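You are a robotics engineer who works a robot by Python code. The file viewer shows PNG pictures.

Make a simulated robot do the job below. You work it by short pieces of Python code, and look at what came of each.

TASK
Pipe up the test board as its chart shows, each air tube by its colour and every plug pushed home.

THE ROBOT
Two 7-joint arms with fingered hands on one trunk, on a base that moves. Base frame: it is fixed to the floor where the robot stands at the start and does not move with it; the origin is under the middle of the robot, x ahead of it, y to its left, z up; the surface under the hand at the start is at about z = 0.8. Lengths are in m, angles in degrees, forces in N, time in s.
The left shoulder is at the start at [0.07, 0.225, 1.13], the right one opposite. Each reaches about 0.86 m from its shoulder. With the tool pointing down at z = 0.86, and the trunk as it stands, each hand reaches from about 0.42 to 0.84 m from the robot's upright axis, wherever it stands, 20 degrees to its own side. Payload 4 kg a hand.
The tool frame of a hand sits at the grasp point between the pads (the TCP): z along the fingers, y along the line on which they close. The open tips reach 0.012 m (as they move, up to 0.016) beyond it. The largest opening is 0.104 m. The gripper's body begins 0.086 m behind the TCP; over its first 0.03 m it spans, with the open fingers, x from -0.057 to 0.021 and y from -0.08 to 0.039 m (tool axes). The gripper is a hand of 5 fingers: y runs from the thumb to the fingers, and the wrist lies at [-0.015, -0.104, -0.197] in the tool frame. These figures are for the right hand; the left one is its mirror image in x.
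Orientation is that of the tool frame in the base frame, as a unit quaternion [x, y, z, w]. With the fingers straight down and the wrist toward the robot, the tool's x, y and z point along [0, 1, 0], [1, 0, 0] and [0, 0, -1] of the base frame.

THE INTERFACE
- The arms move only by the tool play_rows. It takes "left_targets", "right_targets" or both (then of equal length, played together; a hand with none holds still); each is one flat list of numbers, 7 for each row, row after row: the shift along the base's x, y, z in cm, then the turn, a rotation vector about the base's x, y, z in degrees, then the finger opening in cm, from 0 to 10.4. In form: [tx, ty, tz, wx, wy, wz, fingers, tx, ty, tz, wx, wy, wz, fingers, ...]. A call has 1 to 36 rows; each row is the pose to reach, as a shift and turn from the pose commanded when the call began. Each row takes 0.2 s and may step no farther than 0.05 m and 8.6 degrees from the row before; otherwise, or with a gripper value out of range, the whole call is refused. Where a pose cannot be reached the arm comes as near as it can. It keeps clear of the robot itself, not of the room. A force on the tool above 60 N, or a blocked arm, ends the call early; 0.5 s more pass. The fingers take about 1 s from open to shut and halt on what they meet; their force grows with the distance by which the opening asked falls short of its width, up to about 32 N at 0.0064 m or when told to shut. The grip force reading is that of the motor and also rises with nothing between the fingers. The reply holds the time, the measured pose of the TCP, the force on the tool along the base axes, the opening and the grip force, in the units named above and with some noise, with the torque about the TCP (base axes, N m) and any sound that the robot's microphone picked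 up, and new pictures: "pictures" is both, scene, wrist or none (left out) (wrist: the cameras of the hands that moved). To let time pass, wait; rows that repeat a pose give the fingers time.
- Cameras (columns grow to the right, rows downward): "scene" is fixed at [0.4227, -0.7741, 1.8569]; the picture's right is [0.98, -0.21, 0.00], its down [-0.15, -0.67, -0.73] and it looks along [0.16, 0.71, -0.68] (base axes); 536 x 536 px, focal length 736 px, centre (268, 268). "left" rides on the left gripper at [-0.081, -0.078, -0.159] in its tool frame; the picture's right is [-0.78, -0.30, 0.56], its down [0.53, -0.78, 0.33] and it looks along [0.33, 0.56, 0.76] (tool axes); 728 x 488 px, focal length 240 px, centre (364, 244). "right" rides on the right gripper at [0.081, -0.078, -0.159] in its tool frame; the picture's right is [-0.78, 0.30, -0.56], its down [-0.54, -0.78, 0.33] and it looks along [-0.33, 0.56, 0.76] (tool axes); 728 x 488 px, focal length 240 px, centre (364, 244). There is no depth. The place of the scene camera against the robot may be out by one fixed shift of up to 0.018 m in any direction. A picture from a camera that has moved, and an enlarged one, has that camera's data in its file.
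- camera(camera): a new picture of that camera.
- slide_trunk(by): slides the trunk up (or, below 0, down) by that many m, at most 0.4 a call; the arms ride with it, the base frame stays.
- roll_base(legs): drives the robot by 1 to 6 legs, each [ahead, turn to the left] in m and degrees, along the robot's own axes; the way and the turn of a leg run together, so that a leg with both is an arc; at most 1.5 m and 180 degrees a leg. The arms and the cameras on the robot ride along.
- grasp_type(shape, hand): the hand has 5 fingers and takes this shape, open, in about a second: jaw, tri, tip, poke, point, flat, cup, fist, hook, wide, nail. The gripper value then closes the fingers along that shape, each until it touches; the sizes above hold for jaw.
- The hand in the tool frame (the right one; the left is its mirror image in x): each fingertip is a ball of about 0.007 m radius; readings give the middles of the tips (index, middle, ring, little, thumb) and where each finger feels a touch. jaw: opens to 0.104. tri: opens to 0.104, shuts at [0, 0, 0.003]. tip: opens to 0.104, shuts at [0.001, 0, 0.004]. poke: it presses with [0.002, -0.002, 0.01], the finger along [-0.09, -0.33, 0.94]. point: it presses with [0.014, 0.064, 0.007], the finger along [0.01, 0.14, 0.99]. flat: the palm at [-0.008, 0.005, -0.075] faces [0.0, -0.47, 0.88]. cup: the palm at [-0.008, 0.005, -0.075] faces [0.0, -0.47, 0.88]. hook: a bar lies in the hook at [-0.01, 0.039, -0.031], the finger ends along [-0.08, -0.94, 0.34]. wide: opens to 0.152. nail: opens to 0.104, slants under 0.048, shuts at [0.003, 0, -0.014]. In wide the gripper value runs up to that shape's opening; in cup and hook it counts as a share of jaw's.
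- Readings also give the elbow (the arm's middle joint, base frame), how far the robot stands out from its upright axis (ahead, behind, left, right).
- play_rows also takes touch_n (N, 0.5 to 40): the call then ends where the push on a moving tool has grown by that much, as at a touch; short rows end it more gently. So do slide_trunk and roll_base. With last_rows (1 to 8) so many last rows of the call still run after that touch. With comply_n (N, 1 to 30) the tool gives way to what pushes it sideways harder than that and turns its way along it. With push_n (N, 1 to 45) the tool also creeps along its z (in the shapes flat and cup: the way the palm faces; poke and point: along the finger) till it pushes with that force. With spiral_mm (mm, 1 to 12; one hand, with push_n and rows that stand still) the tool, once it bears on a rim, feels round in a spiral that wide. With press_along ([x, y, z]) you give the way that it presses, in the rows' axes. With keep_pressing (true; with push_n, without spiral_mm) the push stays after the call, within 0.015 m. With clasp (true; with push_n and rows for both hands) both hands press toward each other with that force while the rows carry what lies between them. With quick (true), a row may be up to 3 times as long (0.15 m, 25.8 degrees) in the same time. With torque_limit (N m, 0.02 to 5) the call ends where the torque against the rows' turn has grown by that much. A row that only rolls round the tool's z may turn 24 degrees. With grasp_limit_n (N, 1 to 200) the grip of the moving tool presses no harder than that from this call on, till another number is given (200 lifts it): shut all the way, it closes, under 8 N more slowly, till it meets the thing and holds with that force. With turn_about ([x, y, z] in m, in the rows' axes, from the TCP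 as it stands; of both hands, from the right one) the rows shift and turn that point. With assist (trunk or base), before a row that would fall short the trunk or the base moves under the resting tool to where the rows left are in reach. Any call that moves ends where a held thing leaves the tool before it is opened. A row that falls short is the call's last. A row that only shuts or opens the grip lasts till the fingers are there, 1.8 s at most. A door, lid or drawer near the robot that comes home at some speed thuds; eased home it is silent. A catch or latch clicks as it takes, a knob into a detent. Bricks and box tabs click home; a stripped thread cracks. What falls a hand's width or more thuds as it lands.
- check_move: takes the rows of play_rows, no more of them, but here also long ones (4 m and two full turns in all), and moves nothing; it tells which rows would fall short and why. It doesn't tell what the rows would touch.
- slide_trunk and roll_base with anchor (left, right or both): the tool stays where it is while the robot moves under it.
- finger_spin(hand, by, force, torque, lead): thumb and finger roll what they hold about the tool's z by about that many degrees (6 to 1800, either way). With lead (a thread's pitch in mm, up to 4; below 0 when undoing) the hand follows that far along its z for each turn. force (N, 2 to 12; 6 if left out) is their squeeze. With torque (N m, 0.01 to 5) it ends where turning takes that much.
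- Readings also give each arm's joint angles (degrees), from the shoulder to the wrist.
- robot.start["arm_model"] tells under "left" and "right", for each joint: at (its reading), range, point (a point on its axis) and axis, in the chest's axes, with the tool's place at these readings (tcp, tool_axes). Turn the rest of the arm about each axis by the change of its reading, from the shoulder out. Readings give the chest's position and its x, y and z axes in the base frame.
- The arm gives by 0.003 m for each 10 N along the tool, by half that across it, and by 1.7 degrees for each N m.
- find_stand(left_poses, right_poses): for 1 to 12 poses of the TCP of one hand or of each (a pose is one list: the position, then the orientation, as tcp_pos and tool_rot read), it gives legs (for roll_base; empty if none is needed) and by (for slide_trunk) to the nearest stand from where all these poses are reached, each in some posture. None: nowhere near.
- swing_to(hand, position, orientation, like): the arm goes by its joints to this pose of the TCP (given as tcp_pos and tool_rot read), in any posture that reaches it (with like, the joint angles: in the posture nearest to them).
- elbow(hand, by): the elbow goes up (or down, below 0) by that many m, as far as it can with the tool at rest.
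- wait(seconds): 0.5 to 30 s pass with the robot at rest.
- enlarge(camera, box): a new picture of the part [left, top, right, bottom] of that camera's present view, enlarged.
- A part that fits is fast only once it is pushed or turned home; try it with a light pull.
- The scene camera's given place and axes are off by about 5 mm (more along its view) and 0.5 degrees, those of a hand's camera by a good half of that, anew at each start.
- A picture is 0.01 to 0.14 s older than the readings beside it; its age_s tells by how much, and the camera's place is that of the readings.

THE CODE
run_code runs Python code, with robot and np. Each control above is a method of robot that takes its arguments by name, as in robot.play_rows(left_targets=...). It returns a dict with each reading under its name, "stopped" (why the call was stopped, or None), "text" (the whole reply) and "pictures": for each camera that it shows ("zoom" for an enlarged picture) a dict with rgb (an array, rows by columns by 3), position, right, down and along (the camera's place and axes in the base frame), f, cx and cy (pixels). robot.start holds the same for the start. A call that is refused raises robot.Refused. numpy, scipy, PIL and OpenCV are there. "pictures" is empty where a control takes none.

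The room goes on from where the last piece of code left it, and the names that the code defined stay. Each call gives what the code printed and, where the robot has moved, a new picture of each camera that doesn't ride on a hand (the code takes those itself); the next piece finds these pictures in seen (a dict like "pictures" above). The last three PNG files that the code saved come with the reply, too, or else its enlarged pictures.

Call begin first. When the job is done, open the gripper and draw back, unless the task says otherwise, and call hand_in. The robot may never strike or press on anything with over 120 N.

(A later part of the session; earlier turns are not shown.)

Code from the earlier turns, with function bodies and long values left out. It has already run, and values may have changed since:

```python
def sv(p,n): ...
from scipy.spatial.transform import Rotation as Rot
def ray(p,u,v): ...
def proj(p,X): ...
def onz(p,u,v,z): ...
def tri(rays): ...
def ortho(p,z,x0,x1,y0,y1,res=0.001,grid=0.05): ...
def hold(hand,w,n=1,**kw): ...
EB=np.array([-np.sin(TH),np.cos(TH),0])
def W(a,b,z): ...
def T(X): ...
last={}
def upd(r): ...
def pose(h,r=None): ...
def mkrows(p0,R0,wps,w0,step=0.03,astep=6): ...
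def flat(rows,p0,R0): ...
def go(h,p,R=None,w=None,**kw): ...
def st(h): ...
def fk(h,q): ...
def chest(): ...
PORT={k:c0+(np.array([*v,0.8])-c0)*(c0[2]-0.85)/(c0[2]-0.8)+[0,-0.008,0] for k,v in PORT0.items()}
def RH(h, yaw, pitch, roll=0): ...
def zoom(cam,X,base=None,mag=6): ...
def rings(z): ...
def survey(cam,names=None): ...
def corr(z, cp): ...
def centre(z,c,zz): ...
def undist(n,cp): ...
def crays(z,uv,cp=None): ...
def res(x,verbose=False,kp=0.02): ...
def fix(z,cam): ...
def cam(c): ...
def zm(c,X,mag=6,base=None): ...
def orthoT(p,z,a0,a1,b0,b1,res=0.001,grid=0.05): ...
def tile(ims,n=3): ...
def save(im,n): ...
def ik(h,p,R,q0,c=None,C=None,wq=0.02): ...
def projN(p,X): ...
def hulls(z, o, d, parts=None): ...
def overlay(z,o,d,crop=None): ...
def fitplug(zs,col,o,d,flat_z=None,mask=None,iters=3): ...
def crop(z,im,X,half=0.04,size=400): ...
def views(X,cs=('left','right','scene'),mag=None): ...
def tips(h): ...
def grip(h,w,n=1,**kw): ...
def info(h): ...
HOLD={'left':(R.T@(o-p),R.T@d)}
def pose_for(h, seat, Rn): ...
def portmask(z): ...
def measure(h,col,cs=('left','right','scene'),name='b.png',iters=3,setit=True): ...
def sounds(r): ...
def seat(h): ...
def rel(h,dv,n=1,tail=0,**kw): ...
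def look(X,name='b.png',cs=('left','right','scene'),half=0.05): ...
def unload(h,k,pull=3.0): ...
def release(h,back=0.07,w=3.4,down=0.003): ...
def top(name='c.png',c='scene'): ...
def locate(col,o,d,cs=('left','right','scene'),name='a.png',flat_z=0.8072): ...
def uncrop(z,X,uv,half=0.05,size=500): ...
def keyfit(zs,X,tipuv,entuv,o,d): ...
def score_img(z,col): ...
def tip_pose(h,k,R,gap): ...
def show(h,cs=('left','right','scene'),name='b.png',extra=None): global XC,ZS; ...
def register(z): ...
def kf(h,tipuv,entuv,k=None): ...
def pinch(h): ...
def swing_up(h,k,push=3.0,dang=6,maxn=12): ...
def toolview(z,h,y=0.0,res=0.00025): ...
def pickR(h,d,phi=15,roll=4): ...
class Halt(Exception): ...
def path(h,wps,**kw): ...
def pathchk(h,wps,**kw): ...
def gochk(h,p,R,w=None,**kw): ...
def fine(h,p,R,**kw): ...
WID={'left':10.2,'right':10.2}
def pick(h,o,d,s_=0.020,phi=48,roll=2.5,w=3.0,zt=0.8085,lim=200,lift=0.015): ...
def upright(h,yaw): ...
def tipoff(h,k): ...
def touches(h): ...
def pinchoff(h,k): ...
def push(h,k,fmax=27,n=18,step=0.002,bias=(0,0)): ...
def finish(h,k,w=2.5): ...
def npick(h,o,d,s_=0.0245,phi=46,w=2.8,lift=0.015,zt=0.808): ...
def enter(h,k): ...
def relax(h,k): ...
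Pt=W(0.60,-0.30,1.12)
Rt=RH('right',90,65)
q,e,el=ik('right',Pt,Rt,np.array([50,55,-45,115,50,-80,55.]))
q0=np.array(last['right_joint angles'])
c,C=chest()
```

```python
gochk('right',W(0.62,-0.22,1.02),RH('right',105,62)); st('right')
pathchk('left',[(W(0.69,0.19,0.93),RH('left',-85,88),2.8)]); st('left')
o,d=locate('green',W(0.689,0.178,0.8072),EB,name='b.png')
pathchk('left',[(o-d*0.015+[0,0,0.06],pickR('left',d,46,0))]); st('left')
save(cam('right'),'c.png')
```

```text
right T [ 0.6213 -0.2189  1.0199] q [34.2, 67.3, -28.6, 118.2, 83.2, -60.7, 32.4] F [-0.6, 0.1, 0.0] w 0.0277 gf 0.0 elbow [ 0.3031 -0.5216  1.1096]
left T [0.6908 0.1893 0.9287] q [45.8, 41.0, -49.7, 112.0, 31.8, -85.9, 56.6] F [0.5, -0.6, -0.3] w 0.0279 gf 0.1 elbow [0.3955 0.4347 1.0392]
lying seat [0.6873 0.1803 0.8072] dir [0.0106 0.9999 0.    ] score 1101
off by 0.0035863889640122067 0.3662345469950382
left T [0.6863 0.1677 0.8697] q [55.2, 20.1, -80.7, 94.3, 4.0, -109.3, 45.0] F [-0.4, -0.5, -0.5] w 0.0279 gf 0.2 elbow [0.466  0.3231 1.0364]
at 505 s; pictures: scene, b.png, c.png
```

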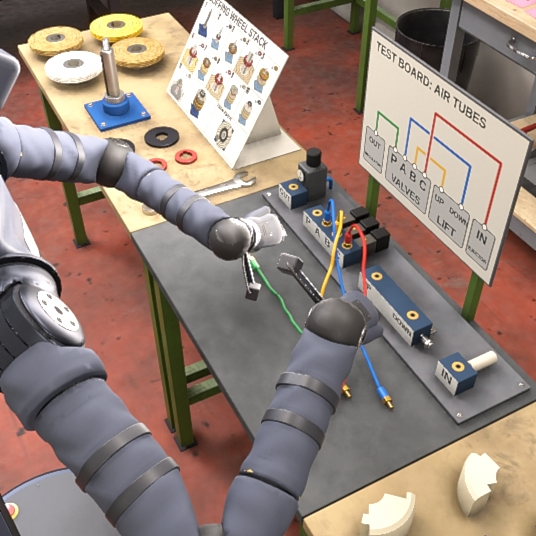

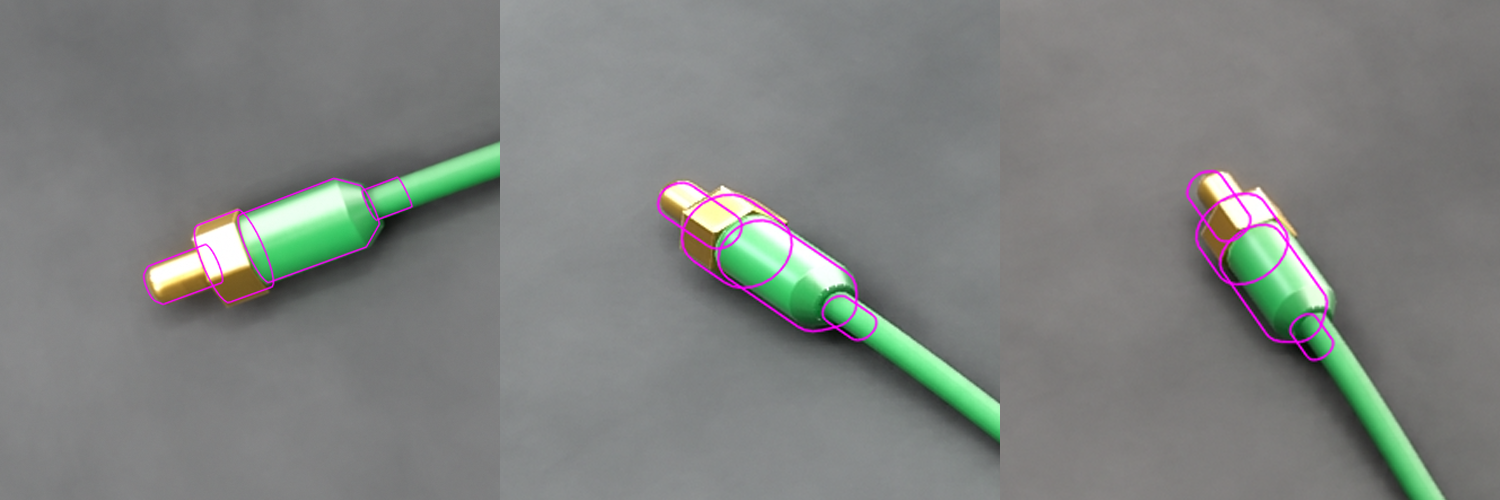

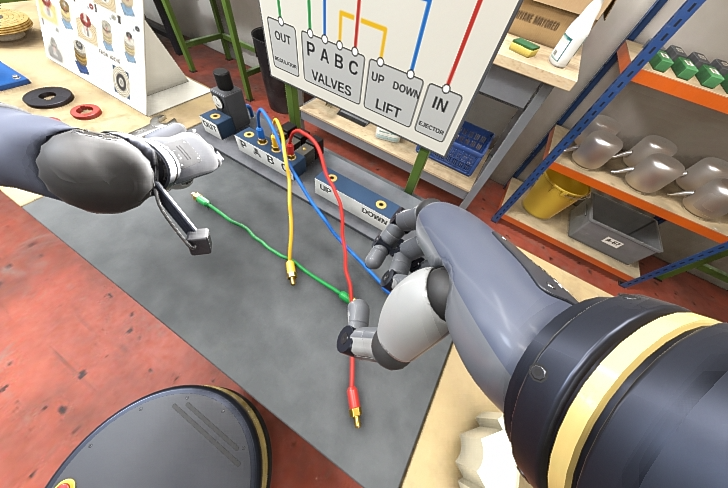

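```python
npick('left',o,d)
R=pose('left')[1]; p=T(pose('left')[0])
pathchk('left',[(W(0.70,0.25,0.85),RH('left',-90,128))],step=0.008); z1=zm('right',W(0.68,-0.10,0.81),3)
pathchk('left',[(W(0.70,0.33,0.87),RH('left',-90,120))],step=0.008); z2=zm('right',W(0.68,-0.06,0.81),3)
info('left'); save(tile([z1,z2]),'b.png')
```

```text
off by 0.0022029034203164648 0.4529991732972532
  stop: stopped in row 12 (left hand): the force on the tool changed by as muc
tips [[0.7071, 0.1562, 0.8073], [0.6643, 0.1553, 0.8089]] want [0.6871 0.1558 0.808 ]
left w 0.0129 gf 5.9 F [-0.6, 0.1, 3.3] mean [0.39, 0.31, 2.86] tips [[-0.0033, 0.0124, -0.0144], [-0.0029, -0.0147, -0.0163]] touch ['left_touch: [[-0.0035, 0.0085, -0.0118], -, -, -, [-0.0045, -0.0093, -0.0125]]']
tips [[0.698, 0.1556, 0.8076], [0.6709, 0.1546, 0.8091]]
left w 0.0088 gf 32.4 F [0.0, 0.2, 3.8] mean [-0.07, -0.04, 3.57] tips [[-0.0035, 0.0111, -0.0129], [-0.0026, -0.0142, -0.0141]] touch ['left_touch: [[-0.001, 0.0057, -0.0108], -, -, -, [-0.0033, -0.009, -0.0123]]']
left w 0.0084 gf 14.4 F [-0.4, 0.2, 0.0] mean [0.28, -0.44, -0.04] tips [[-0.0035, 0.0111, -0.0129], [-0.0026, -0.0142, -0.0141]] touch ['left_touch: [[-0.0022, 0.0073, -0.0132], -, -, -, [-0.0034, -0.009, -0.0128]]']
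off by 0.002893785642731628 0.14832215160636508
left w 0.0086 gf 14.8 F [0.1, -0.4, -0.3] mean [0.28, -0.44, -0.04] tips [[-0.0035, 0.0111, -0.0129], [-0.0015, -0.0143, -0.0145]] touch ['left_touch: [[-0.0022, 0.0073, -0.0124], -, -, -, [-0.0029, -0.0089, -0.0131]]']
at 522 s; pictures: scene, a.png, b.png
```

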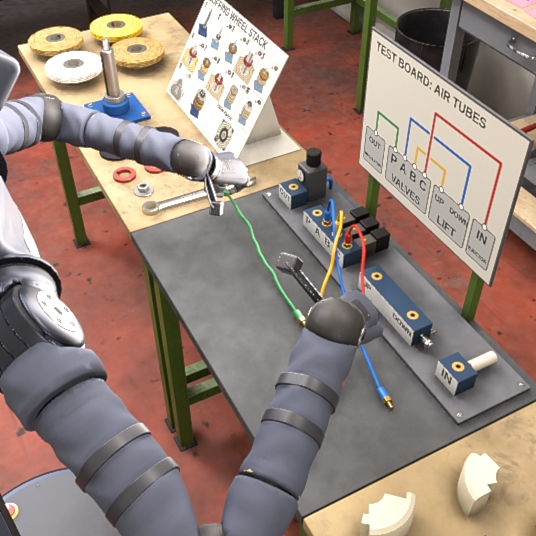

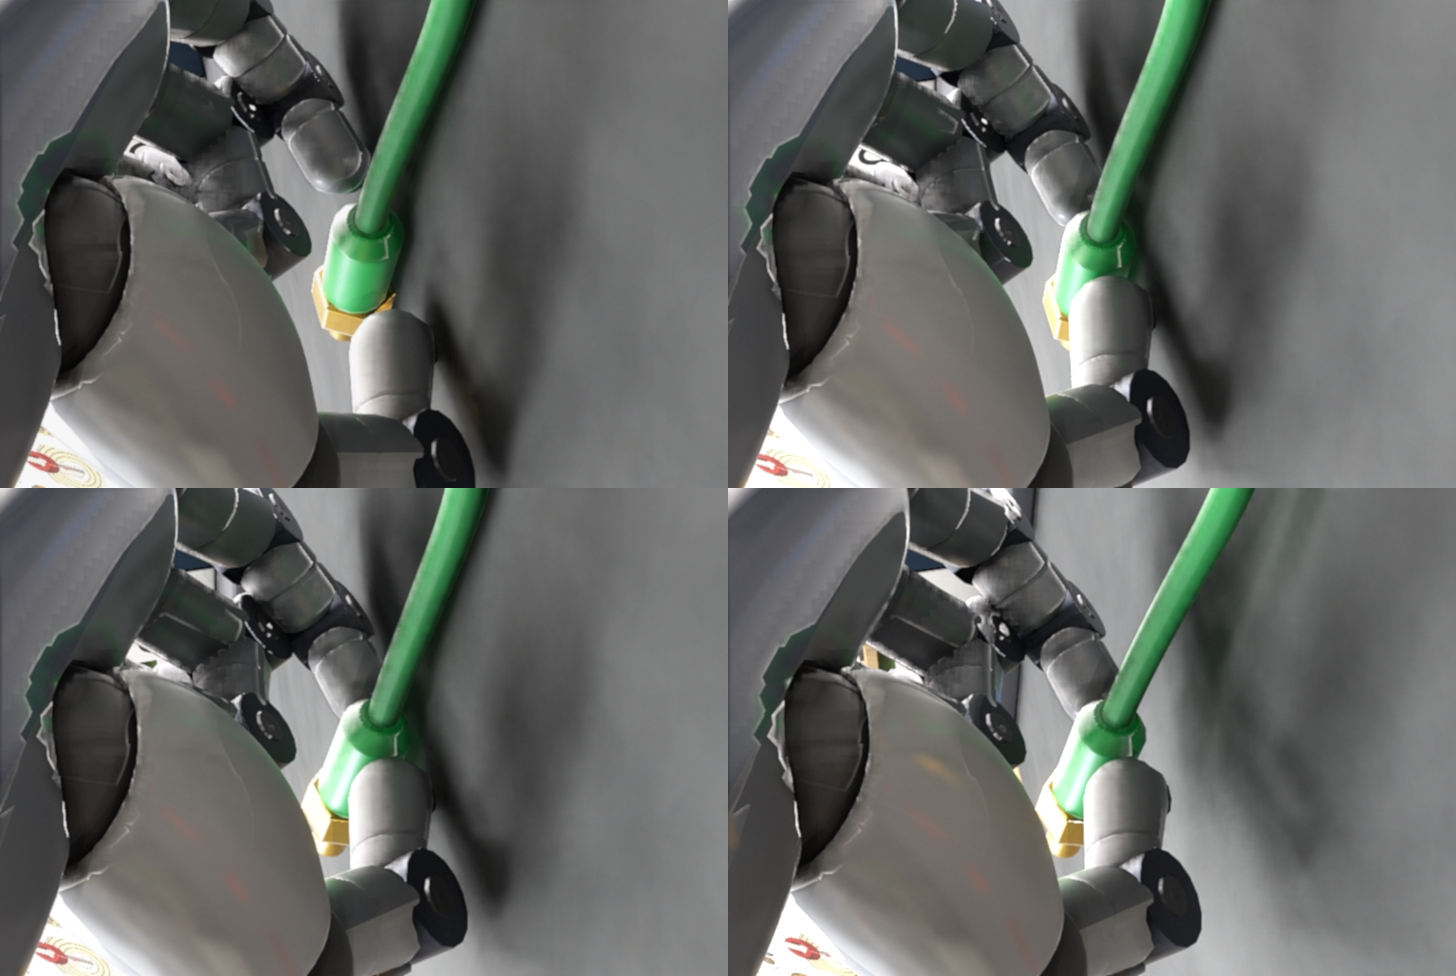

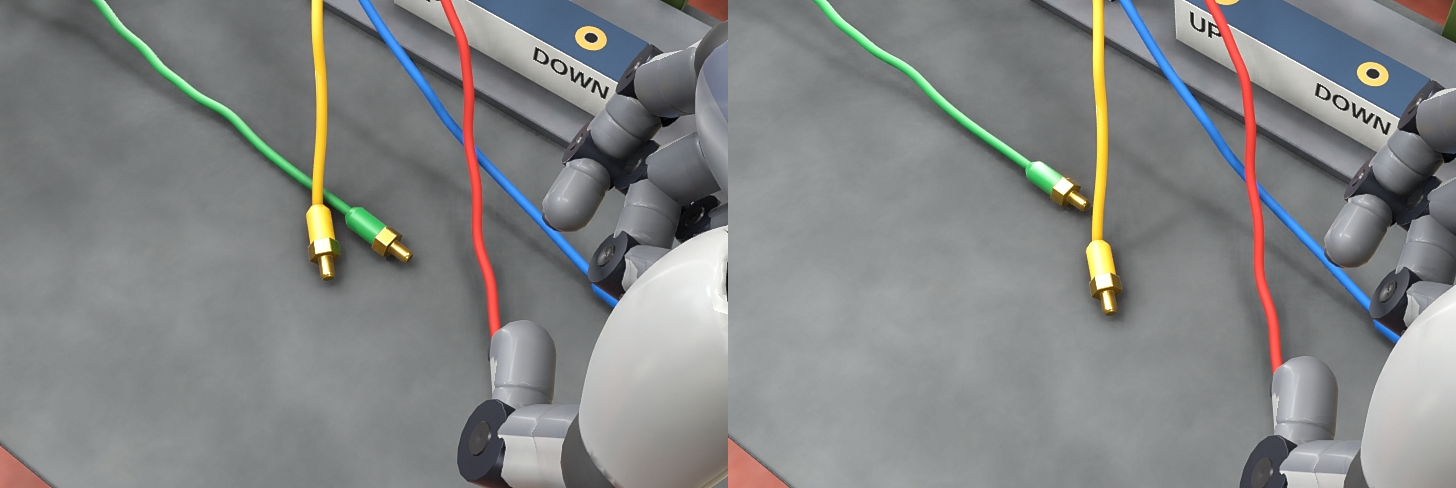

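```python
pathchk('left',[(W(0.68,0.33,1.02),RH('left',-90,115)),(W(0.67,0.34,1.12),RH('left',-90,110)),(W(0.67,0.36,1.20),RH('left',-90,105))],step=0.01)
upd(robot.wait(seconds=2)); info('left'); st('left')
save(tile([zm('scene',W(0.67,0.32,0.95),2),zm('right',W(0.67,0.32,0.9),2.5)]),'a.png')
```

```text
off by 0.0031607253789498343 0.29026527658928397
left w 0.0087 gf 14.8 F [0.2, 0.1, -1.0] mean [-0.04, -0.14, -0.52] tips [[-0.004, 0.0112, -0.0136], [-0.0033, -0.0136, -0.015]] touch ['left_touch: [[-0.0022, 0.0065, -0.0128], -, -, -, [-0.0033, -0.0083, -0.0147]]']
left T [0.6722 0.3609 1.202 ] q [84.8, 57.3, -48.5, 105.7, 60.5, -105.8, 27.1] F [0.2, 0.1, -1.0] w 0.0087 gf 14.8 elbow [0.3925 0.5    1.2099]
at 532 s; pictures: scene, a.png
```

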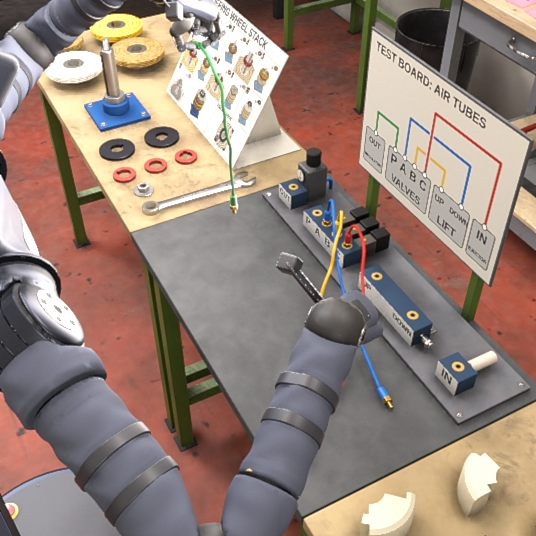

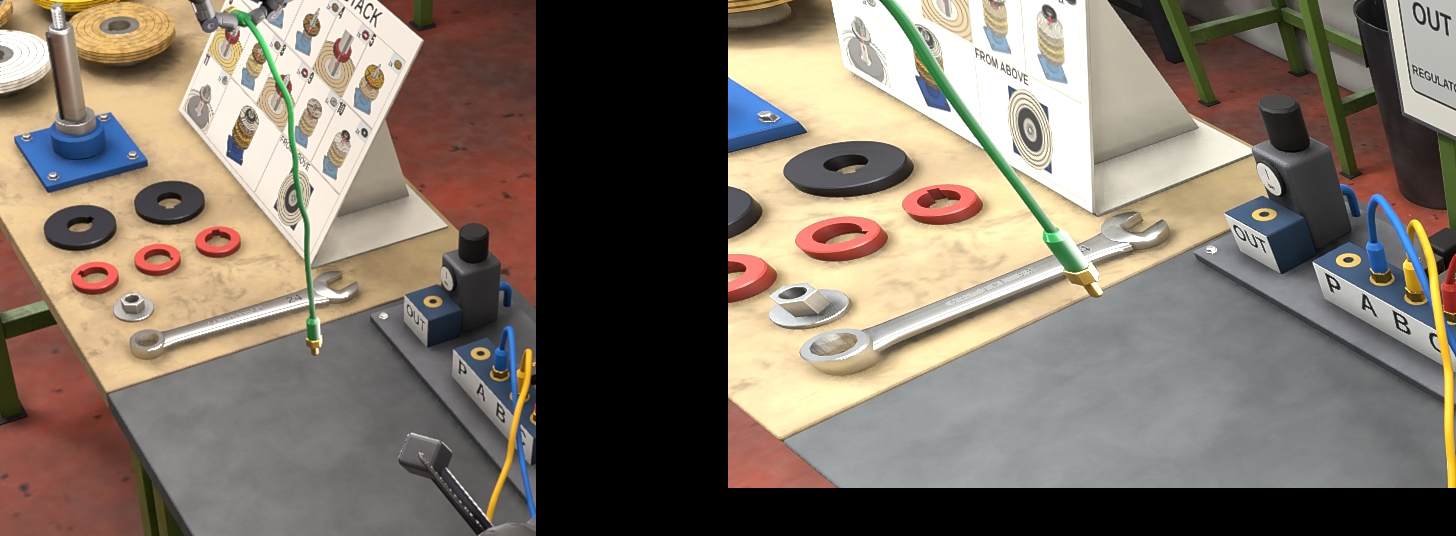

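```python
za=zm('scene',W(0.67,0.32,0.95),2); zb=zm('right',W(0.67,0.32,0.9),2.5)
X,e=tri([ray(za,316,354),ray(zb,370,294)]); print(T(X),e)
p,R=pose('left'); tip_t=W(0.68,0.325,0.80)
p1=p+(tip_t-X)*[1,1,0]; p2=p1+[0,0,0.80-X[2]-0.002]; print(T(p2))
pathchk('left',[(p1,R),(p2,R)],step=0.006); upd(robot.wait(seconds=1)); z1=zm('right',W(0.68,0.28,0.85),3)
t2=T(p2); ims=[z1]
for db,dz in [(-0.07,-0.03),(-0.12,-0.08),(-0.15,-0.15)]:
    pathchk('left',[(W(*(t2+[0.0,db,dz])),RH('left',-90,100))],step=0.008); ims.append(zm('right',W(0.68,0.28,0.85),3))
save(tile(ims,2),'a.png'); st('left')
```

```text
[0.6781 0.2269 0.9019] [0.0003453701300394152, 0.00034537013003943973]
[0.6741 0.459  1.0981]
off by 0.0030548250694301536 0.16062157721515521
off by 0.0022778804108318394 0.2722861634982427
off by 0.0032735677203196284 0.4848077837677686
off by 0.0020506054869908075 0.12946352822442153
left T [0.6748 0.311  0.9485] q [55.1, 61.1, -59.7, 115.3, 41.1, -77.7, 47.2] F [0.1, 0.9, 0.4] w 0.0086 gf 14.3 elbow [0.351 0.509 1.121]
at 548 s; pictures: scene, a.png
```

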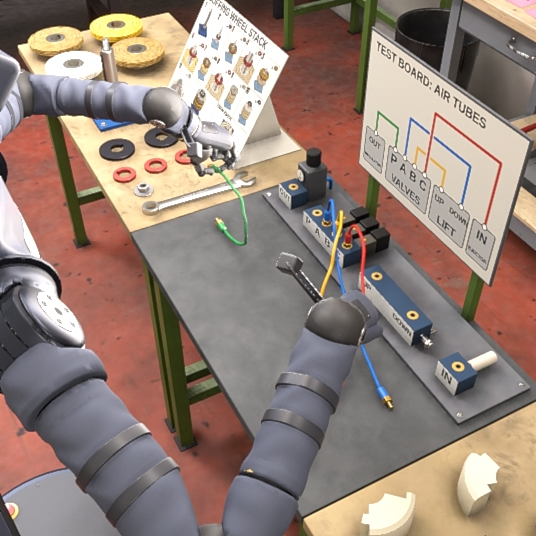

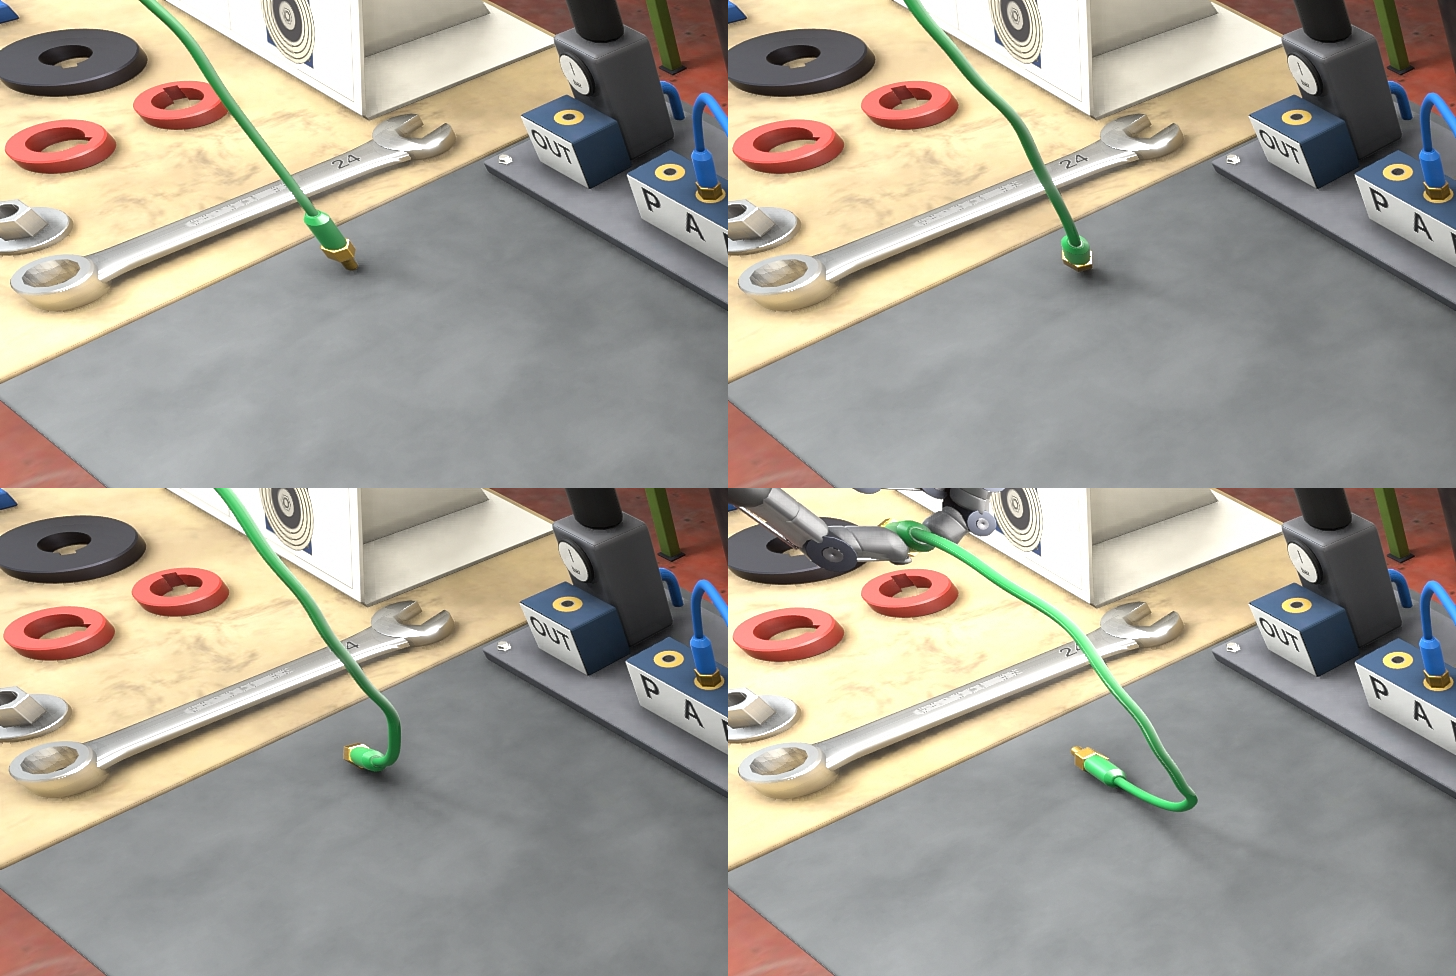

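```python
HOLD['left']=(np.array([0.0175,-0.0014,-0.0008]),np.array([0.83,0.0,0.558]))
RR=upright('left',-38); pp=tip_pose('left','P',RR,0.012)
pathchk('left',[(W(0.73,0.27,0.935),RH('left',-80,75)),(W(0.80,0.235,0.92),RH('left',-50,42))],step=0.01,astep=5)
save(zm('right',W(0.76,0.22,0.86),3),'a.png')
pathchk('left',[(pp+[0,0,0.015],RR),(pp,RR)],step=0.01); fine('left',pp,RR); info('left'); st('left')
gochk('right',W(0.66,-0.10,0.97),RH('right',108,70)); st('right')
show('left'); save(zm('right',W(0.76,0.22,0.86),2.5),'c.png')
```

```text
off by 0.0029472839015950206 0.401367343164247
off by 0.003511625870849242 0.29194231122407116
left w 0.0086 gf 14.0 F [0.0, 0.1, -0.1] mean [-0.19, 0.15, -0.04] tips [[-0.004, 0.0111, -0.0135], [-0.0032, -0.0145, -0.0144]] touch ['left_touch: [[-0.0028, 0.0063, -0.014], -, -, -, [-0.0025, -0.0092, -0.0148]]']
left T [0.87   0.202  0.8897] q [35.2, 25.0, -38.2, 79.6, -3.6, -45.3, 116.8] F [0.0, 0.1, -0.1] w 0.0086 gf 14.0 elbow [0.3917 0.3593 0.971 ]
off by 0.003272933531452947 0.07400678274206436
right T [ 0.6587 -0.0976  0.9718] q [45.5, 42.7, -44.6, 114.3, 56.3, -71.2, 42.9] F [-1.1, 1.0, 0.0] w 0.0277 gf 0.1 elbow [ 0.3987 -0.4334  1.044 ]
model seat [0.8624 0.2074 0.8769] dir [-0.0023  0.0005 -1.0001]
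at 559 s; pictures: scene, a.png, b.png, c.png
```

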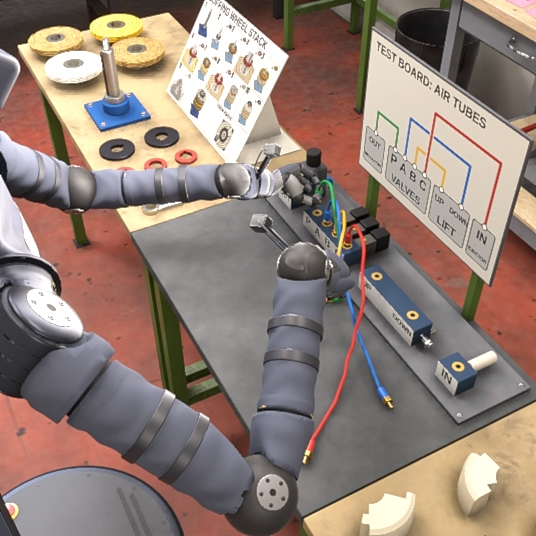

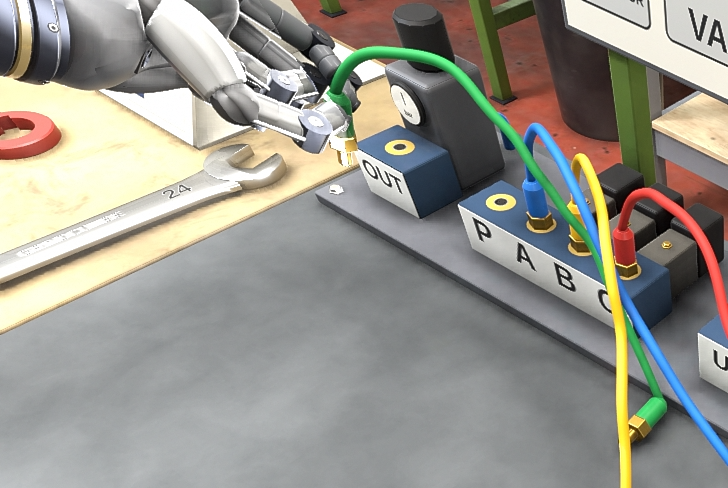

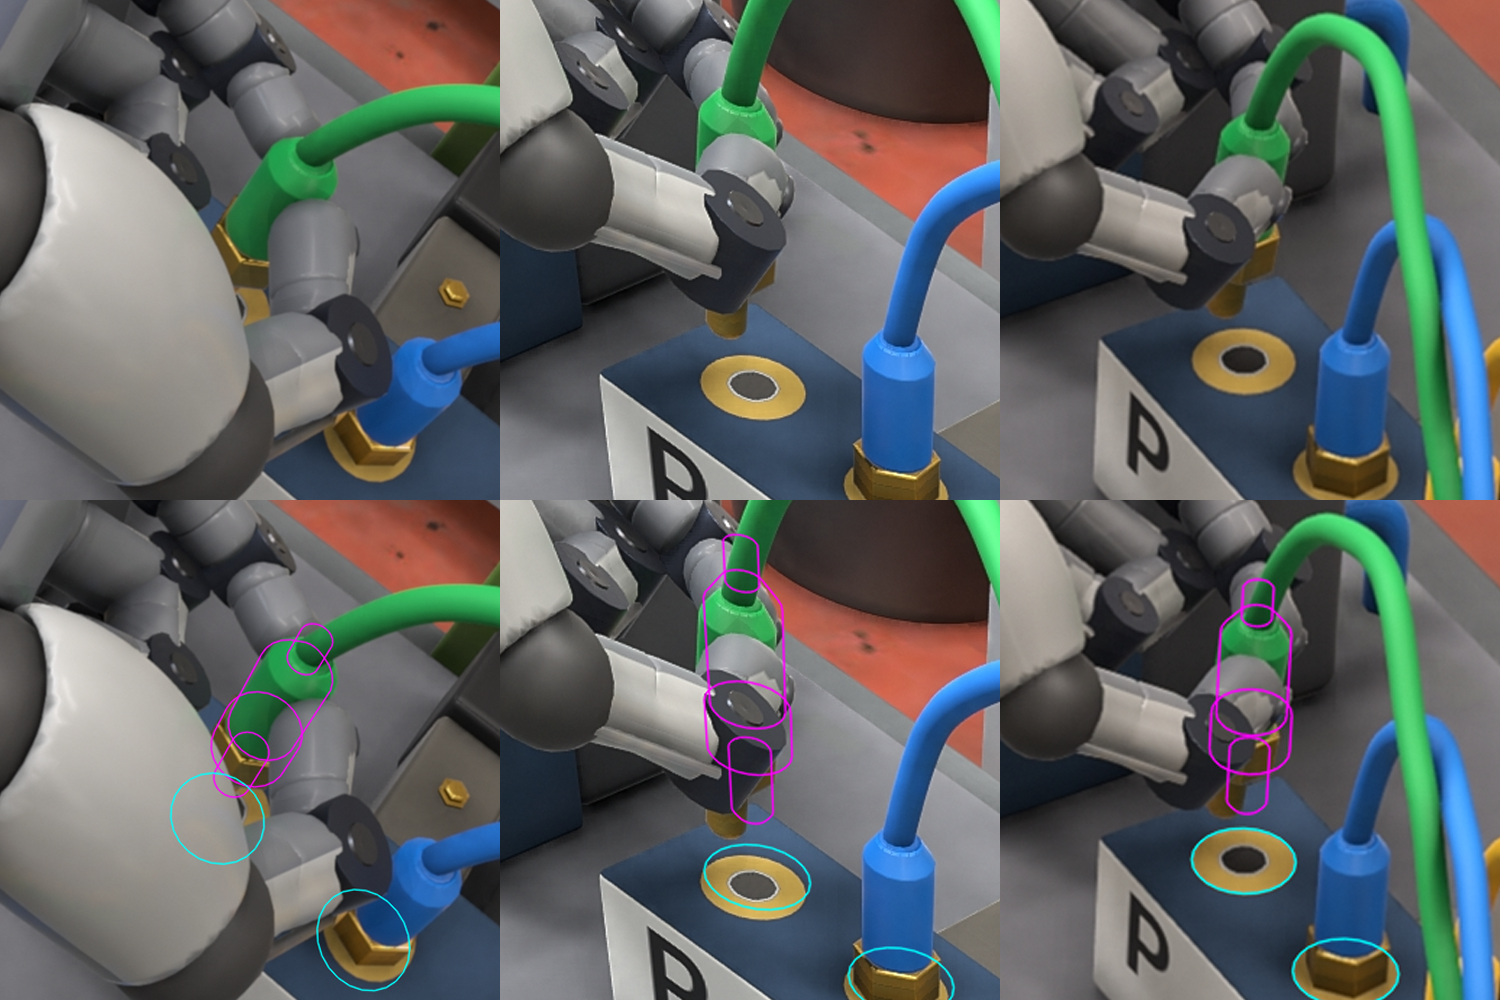

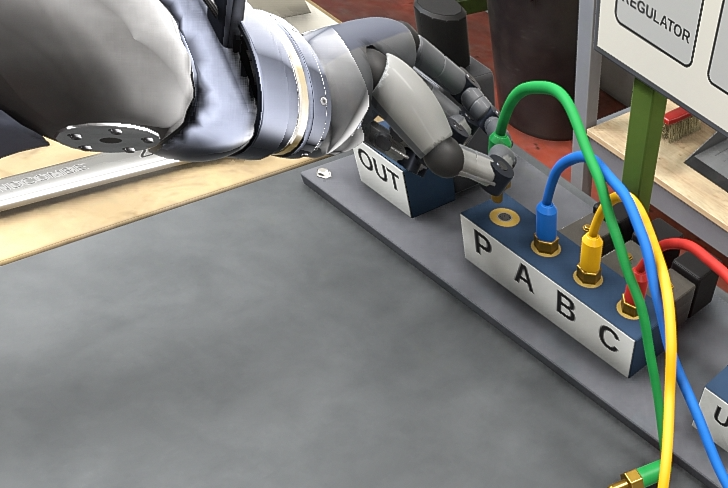

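```python
gochk('right',W(0.60,-0.25,1.02),RH('right',108,62))
pathchk('left',[(pp+[0,0,0.03],RR),(W(0.78,0.27,0.94),RH('left',-50,38)),(W(0.68,0.33,0.96),RH('left',-65,38))],step=0.01)
z1=zm('right',W(0.74,0.12,0.86),2.5)
pathchk('left',[(W(0.68,0.27,1.08),RH('left',-75,38))],step=0.01); upd(robot.wait(seconds=2))
za=zm('scene',W(0.68,0.17,0.93),2.5); zb=zm('right',W(0.68,0.17,0.90),2)
save(tile([za,zb,z1],2),'a.png'); info('left'); st('left')
```

```text
off by 0.002452701479831863 0.25889254331875716
off by 0.003237082689267499 0.281951115231233
left w 0.0086 gf 13.9 F [0.5, -0.9, -0.3] mean [-0.02, -0.01, -0.37] tips [[-0.0036, 0.011, -0.0136], [-0.0032, -0.0145, -0.0144]] touch ['left_touch: [[-0.0032, 0.0073, -0.0141], -, -, -, [-0.0038, -0.0085, -0.014]]']
left T [0.6791 0.2721 1.0821] q [41.6, 79.1, -40.2, 115.6, 82.0, -34.6, 66.5] F [0.5, -0.9, -0.3] w 0.0086 gf 13.9 elbow [0.2637 0.5497 1.1642]
at 573 s; pictures: scene, a.png
```

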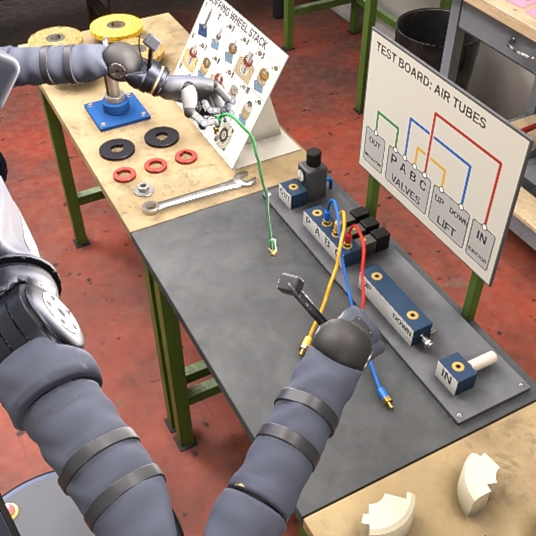

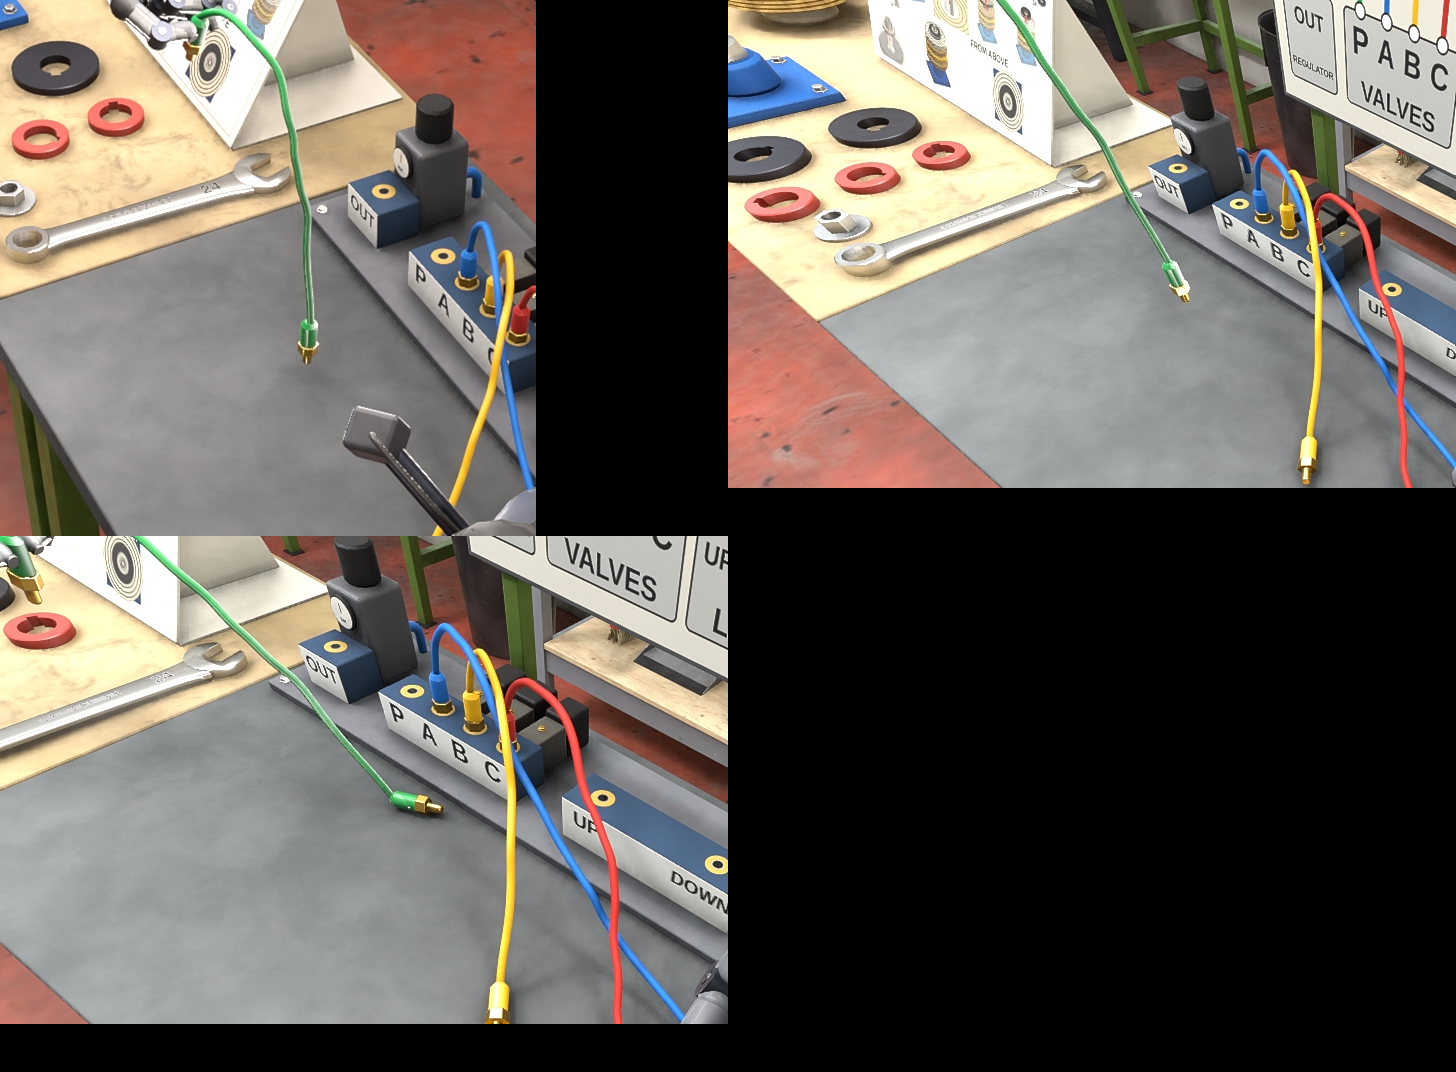

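```python
X,e=tri([ray(za,307,362),ray(zb,459,300)]); print(T(X),e)
p,R=pose('left'); tip_t=W(0.635,0.05,0.80)
p1=p+(tip_t-X)*[1,1,0]+[0,0,0.01]; p2=p1+[0,0,0.80-X[2]-0.012]; print(T(p2))
pathchk('left',[(p1,R),(p2,R)],step=0.008); upd(robot.wait(seconds=1)); ims=[zm('right',W(0.70,0.12,0.86),2.5)]
RR=upright('left',-53); pp=tip_pose('left','P',RR,0.012)
for q_,R_ in [(W(0.70,0.225,1.0),R),(W(0.79,0.22,0.94),RH('left',-68,36)),(pp+[0,0,0.015],RR)]:
    pathchk('left',[(q_,R_)],step=0.008); ims.append(zm('right',W(0.70,0.12,0.86),2.5))
save(tile(ims,2),'a.png'); st('left')
```

```text
[0.7905 0.3038 0.6818] [0.011875721918697592, 0.011875721918697457]
[0.5235 0.0183 1.1983]
Traceback (most recent call last):
  File "code73", line 5, in <module>
    pathchk('left',[(p1,R),(p2,R)],step=0.008); upd(robot.wait(seconds=1)); ims=[zm('right',W(0.70,0.12,0.86),2.5)]
    ~~~~~~~^^^^^^^^^^^^^^^^^^^^^^^^^^^^^^^^^^^
  File "code48", line 10, in pathchk
    if not t.startswith('every row'): raise Halt('CHECK:'+t[:500])
                                      ^^^^^^^^^^^^^^^^^^^^^^^^^^^^
Halt: CHECK:left hand would fall short: row 4, 5, 6, 7 (row 4: joint 4 at its end (1 is at the shoulder); short by 0.056 m and 0.0 degrees; the last pose is in reach with the trunk moved by -0.05 m; with assist the robot looks for a place from which the rows are in reach)
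left fingertips at the last pose, as now bent (base frame): [[0.507, 0.164, 1.21], [0.474, 0.195, 1.228], [0.464, 0.208, 1.219], [0.458, 0.217, 1.213], [0.485, 0.153, 1.21]]
at 575 s; pictures: scene
```

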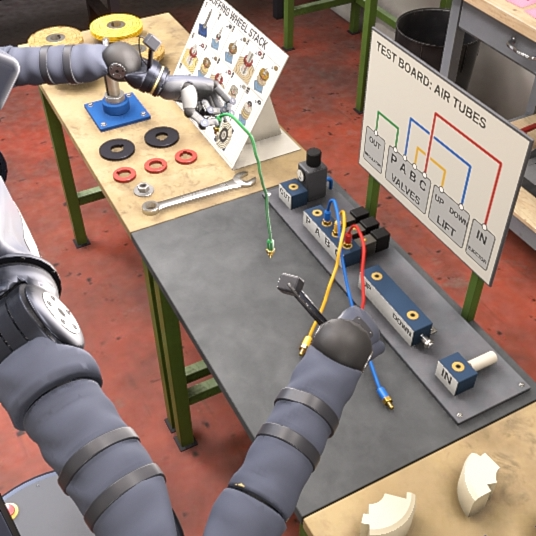

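```python
upd(robot.wait(seconds=3))
za=zm('scene',W(0.70,0.15,0.86),4); zb=cam('left')
save(tile([za,zb]),'a.png')
```

```text
at 578 s; pictures: scene, a.png
```

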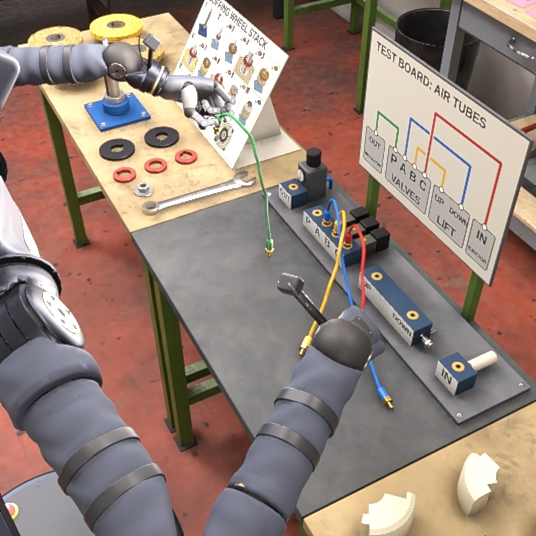

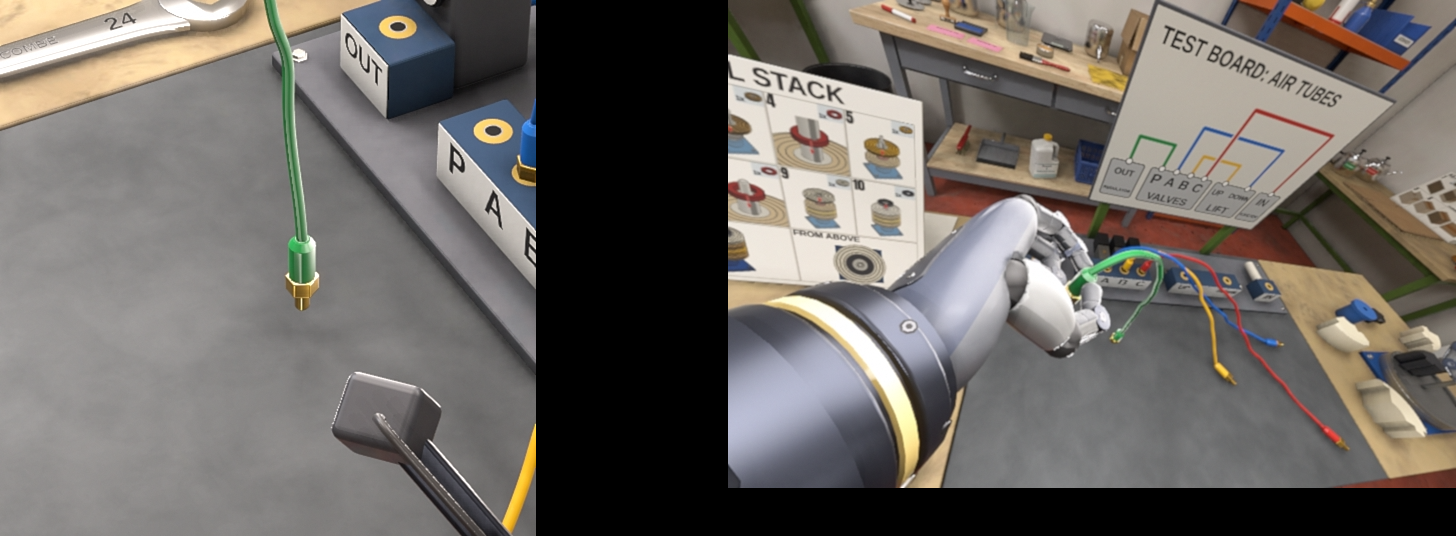

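```python
X,e=tri([ray(za,303,309),ray(zb,1113-728,341)]); print(T(X),e)
assert max(e)<0.005 and 0.81<X[2]<0.9
p,R=pose('left'); tip_t=W(0.635,0.05,0.80)
p1=p+(tip_t-X)*[1,1,0]; p2=p1+[0,0,0.80-X[2]-0.002]; print(T(p2))
pathchk('left',[(p1,R)],step=0.005); upd(robot.wait(seconds=2)); pathchk('left',[(p2,R)],step=0.006); ims=[zm('right',W(0.70,0.12,0.86),2.5)]
RR=upright('left',-53); pp=tip_pose('left','P',RR,0.012)
for q_,R_ in [(W(0.70,0.225,1.0),R),(W(0.79,0.22,0.94),RH('left',-68,36)),(pp+[0,0,0.015],RR)]:
    pathchk('left',[(q_,R_)],step=0.008); ims.append(zm('right',W(0.70,0.12,0.86),2.5))
save(tile(ims,2),'a.png'); st('left')
```

```text
[0.7217 0.1566 0.8193] [0.0002775317161767756, 0.00027753171617670125]
[0.5923 0.1656 1.0608]
off by 0.003067636912832871 0.10599888802543125
off by 0.0022822732396219265 0.38421333361698956
left T [0.8697 0.1963 0.9045] q [38.7, 31.5, -40.6, 77.9, 21.7, -32.9, 94.8] F [-0.9, -0.4, 0.4] w 0.0085 gf 13.8 elbow [0.3933 0.3907 0.9971]
at 597 s; pictures: scene, a.png
```

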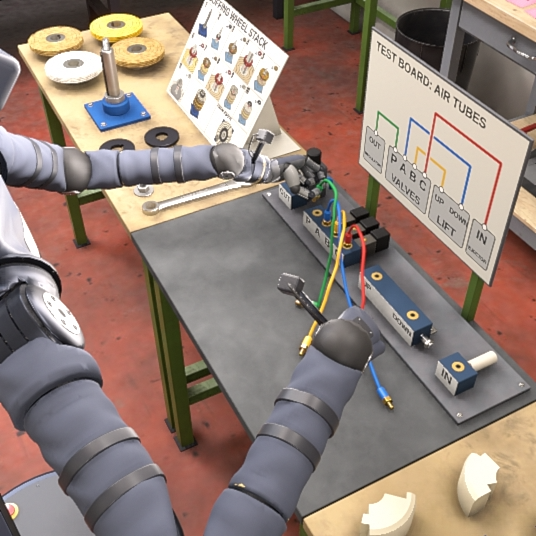

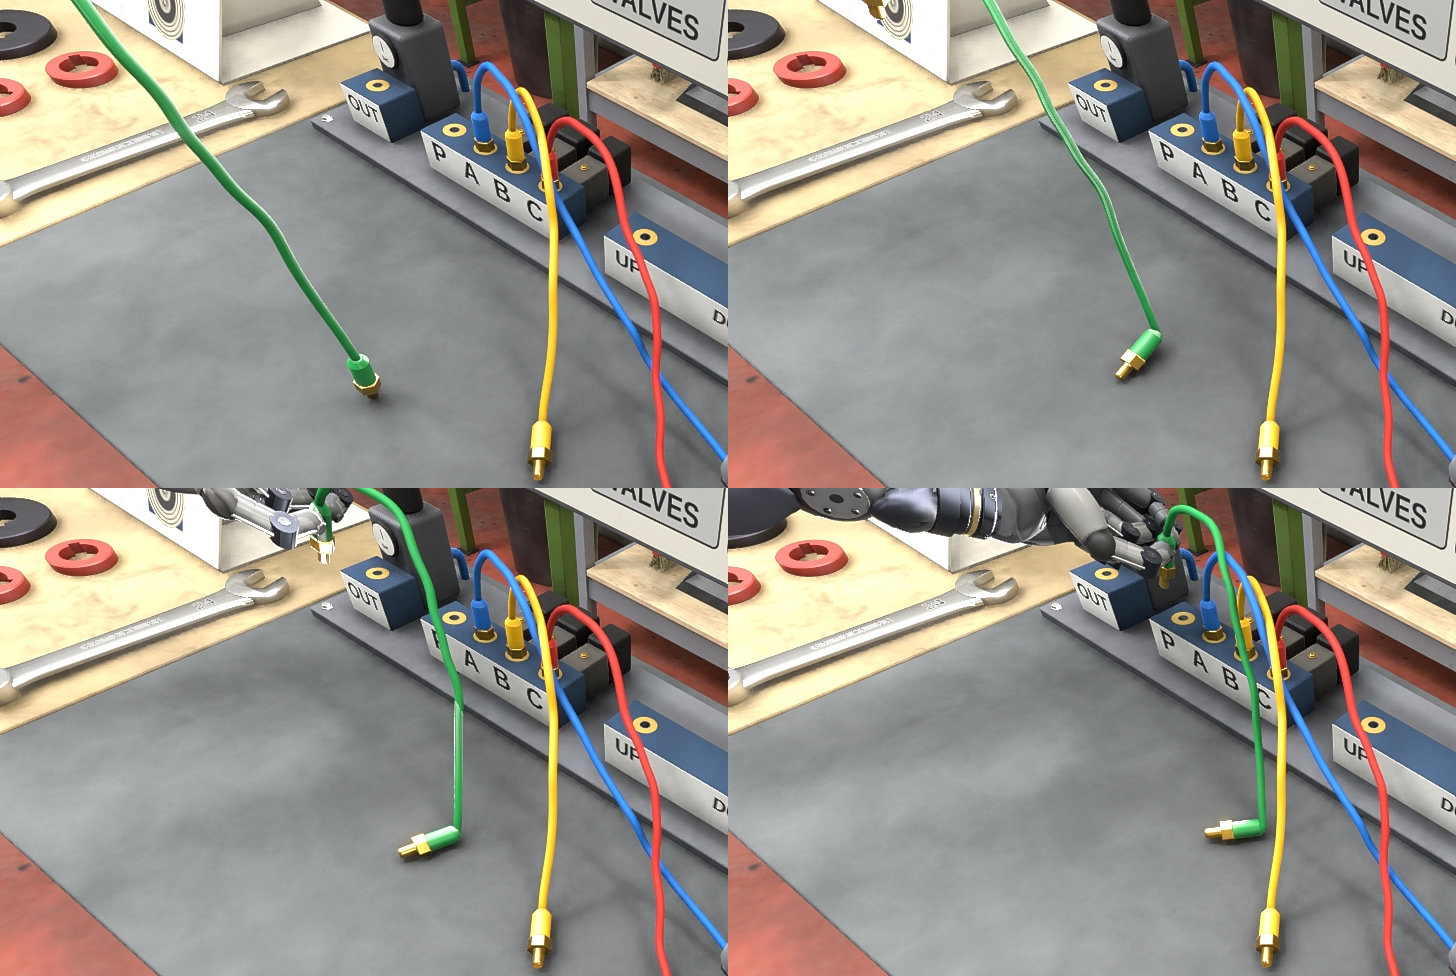

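```python
go('left',pp,RR,step=0.006); fine('left',pp,RR); info('left')
gochk('right',W(0.66,-0.12,0.97),RH('right',108,70))
show('left'); save(zm('right',W(0.85,0.26,0.88),4),'c.png')
```

```text
off by 0.002776688954116475 0.3120803966763256
left w 0.0085 gf 14.8 F [-0.2, 0.5, -0.9] mean [-0.09, -0.02, -0.42] tips [[-0.0036, 0.011, -0.0136], [-0.0035, -0.0128, -0.0151]] touch ['left_touch: [[-0.0026, 0.0074, -0.0138], -, -, -, [-0.0023, -0.0082, -0.0158]]']
off by 0.002097335034161124 0.23037666701885315
model seat [0.862  0.204  0.8763] dir [-0.0007  0.0046 -1.0001]
at 603 s; pictures: scene, b.png, c.png
```

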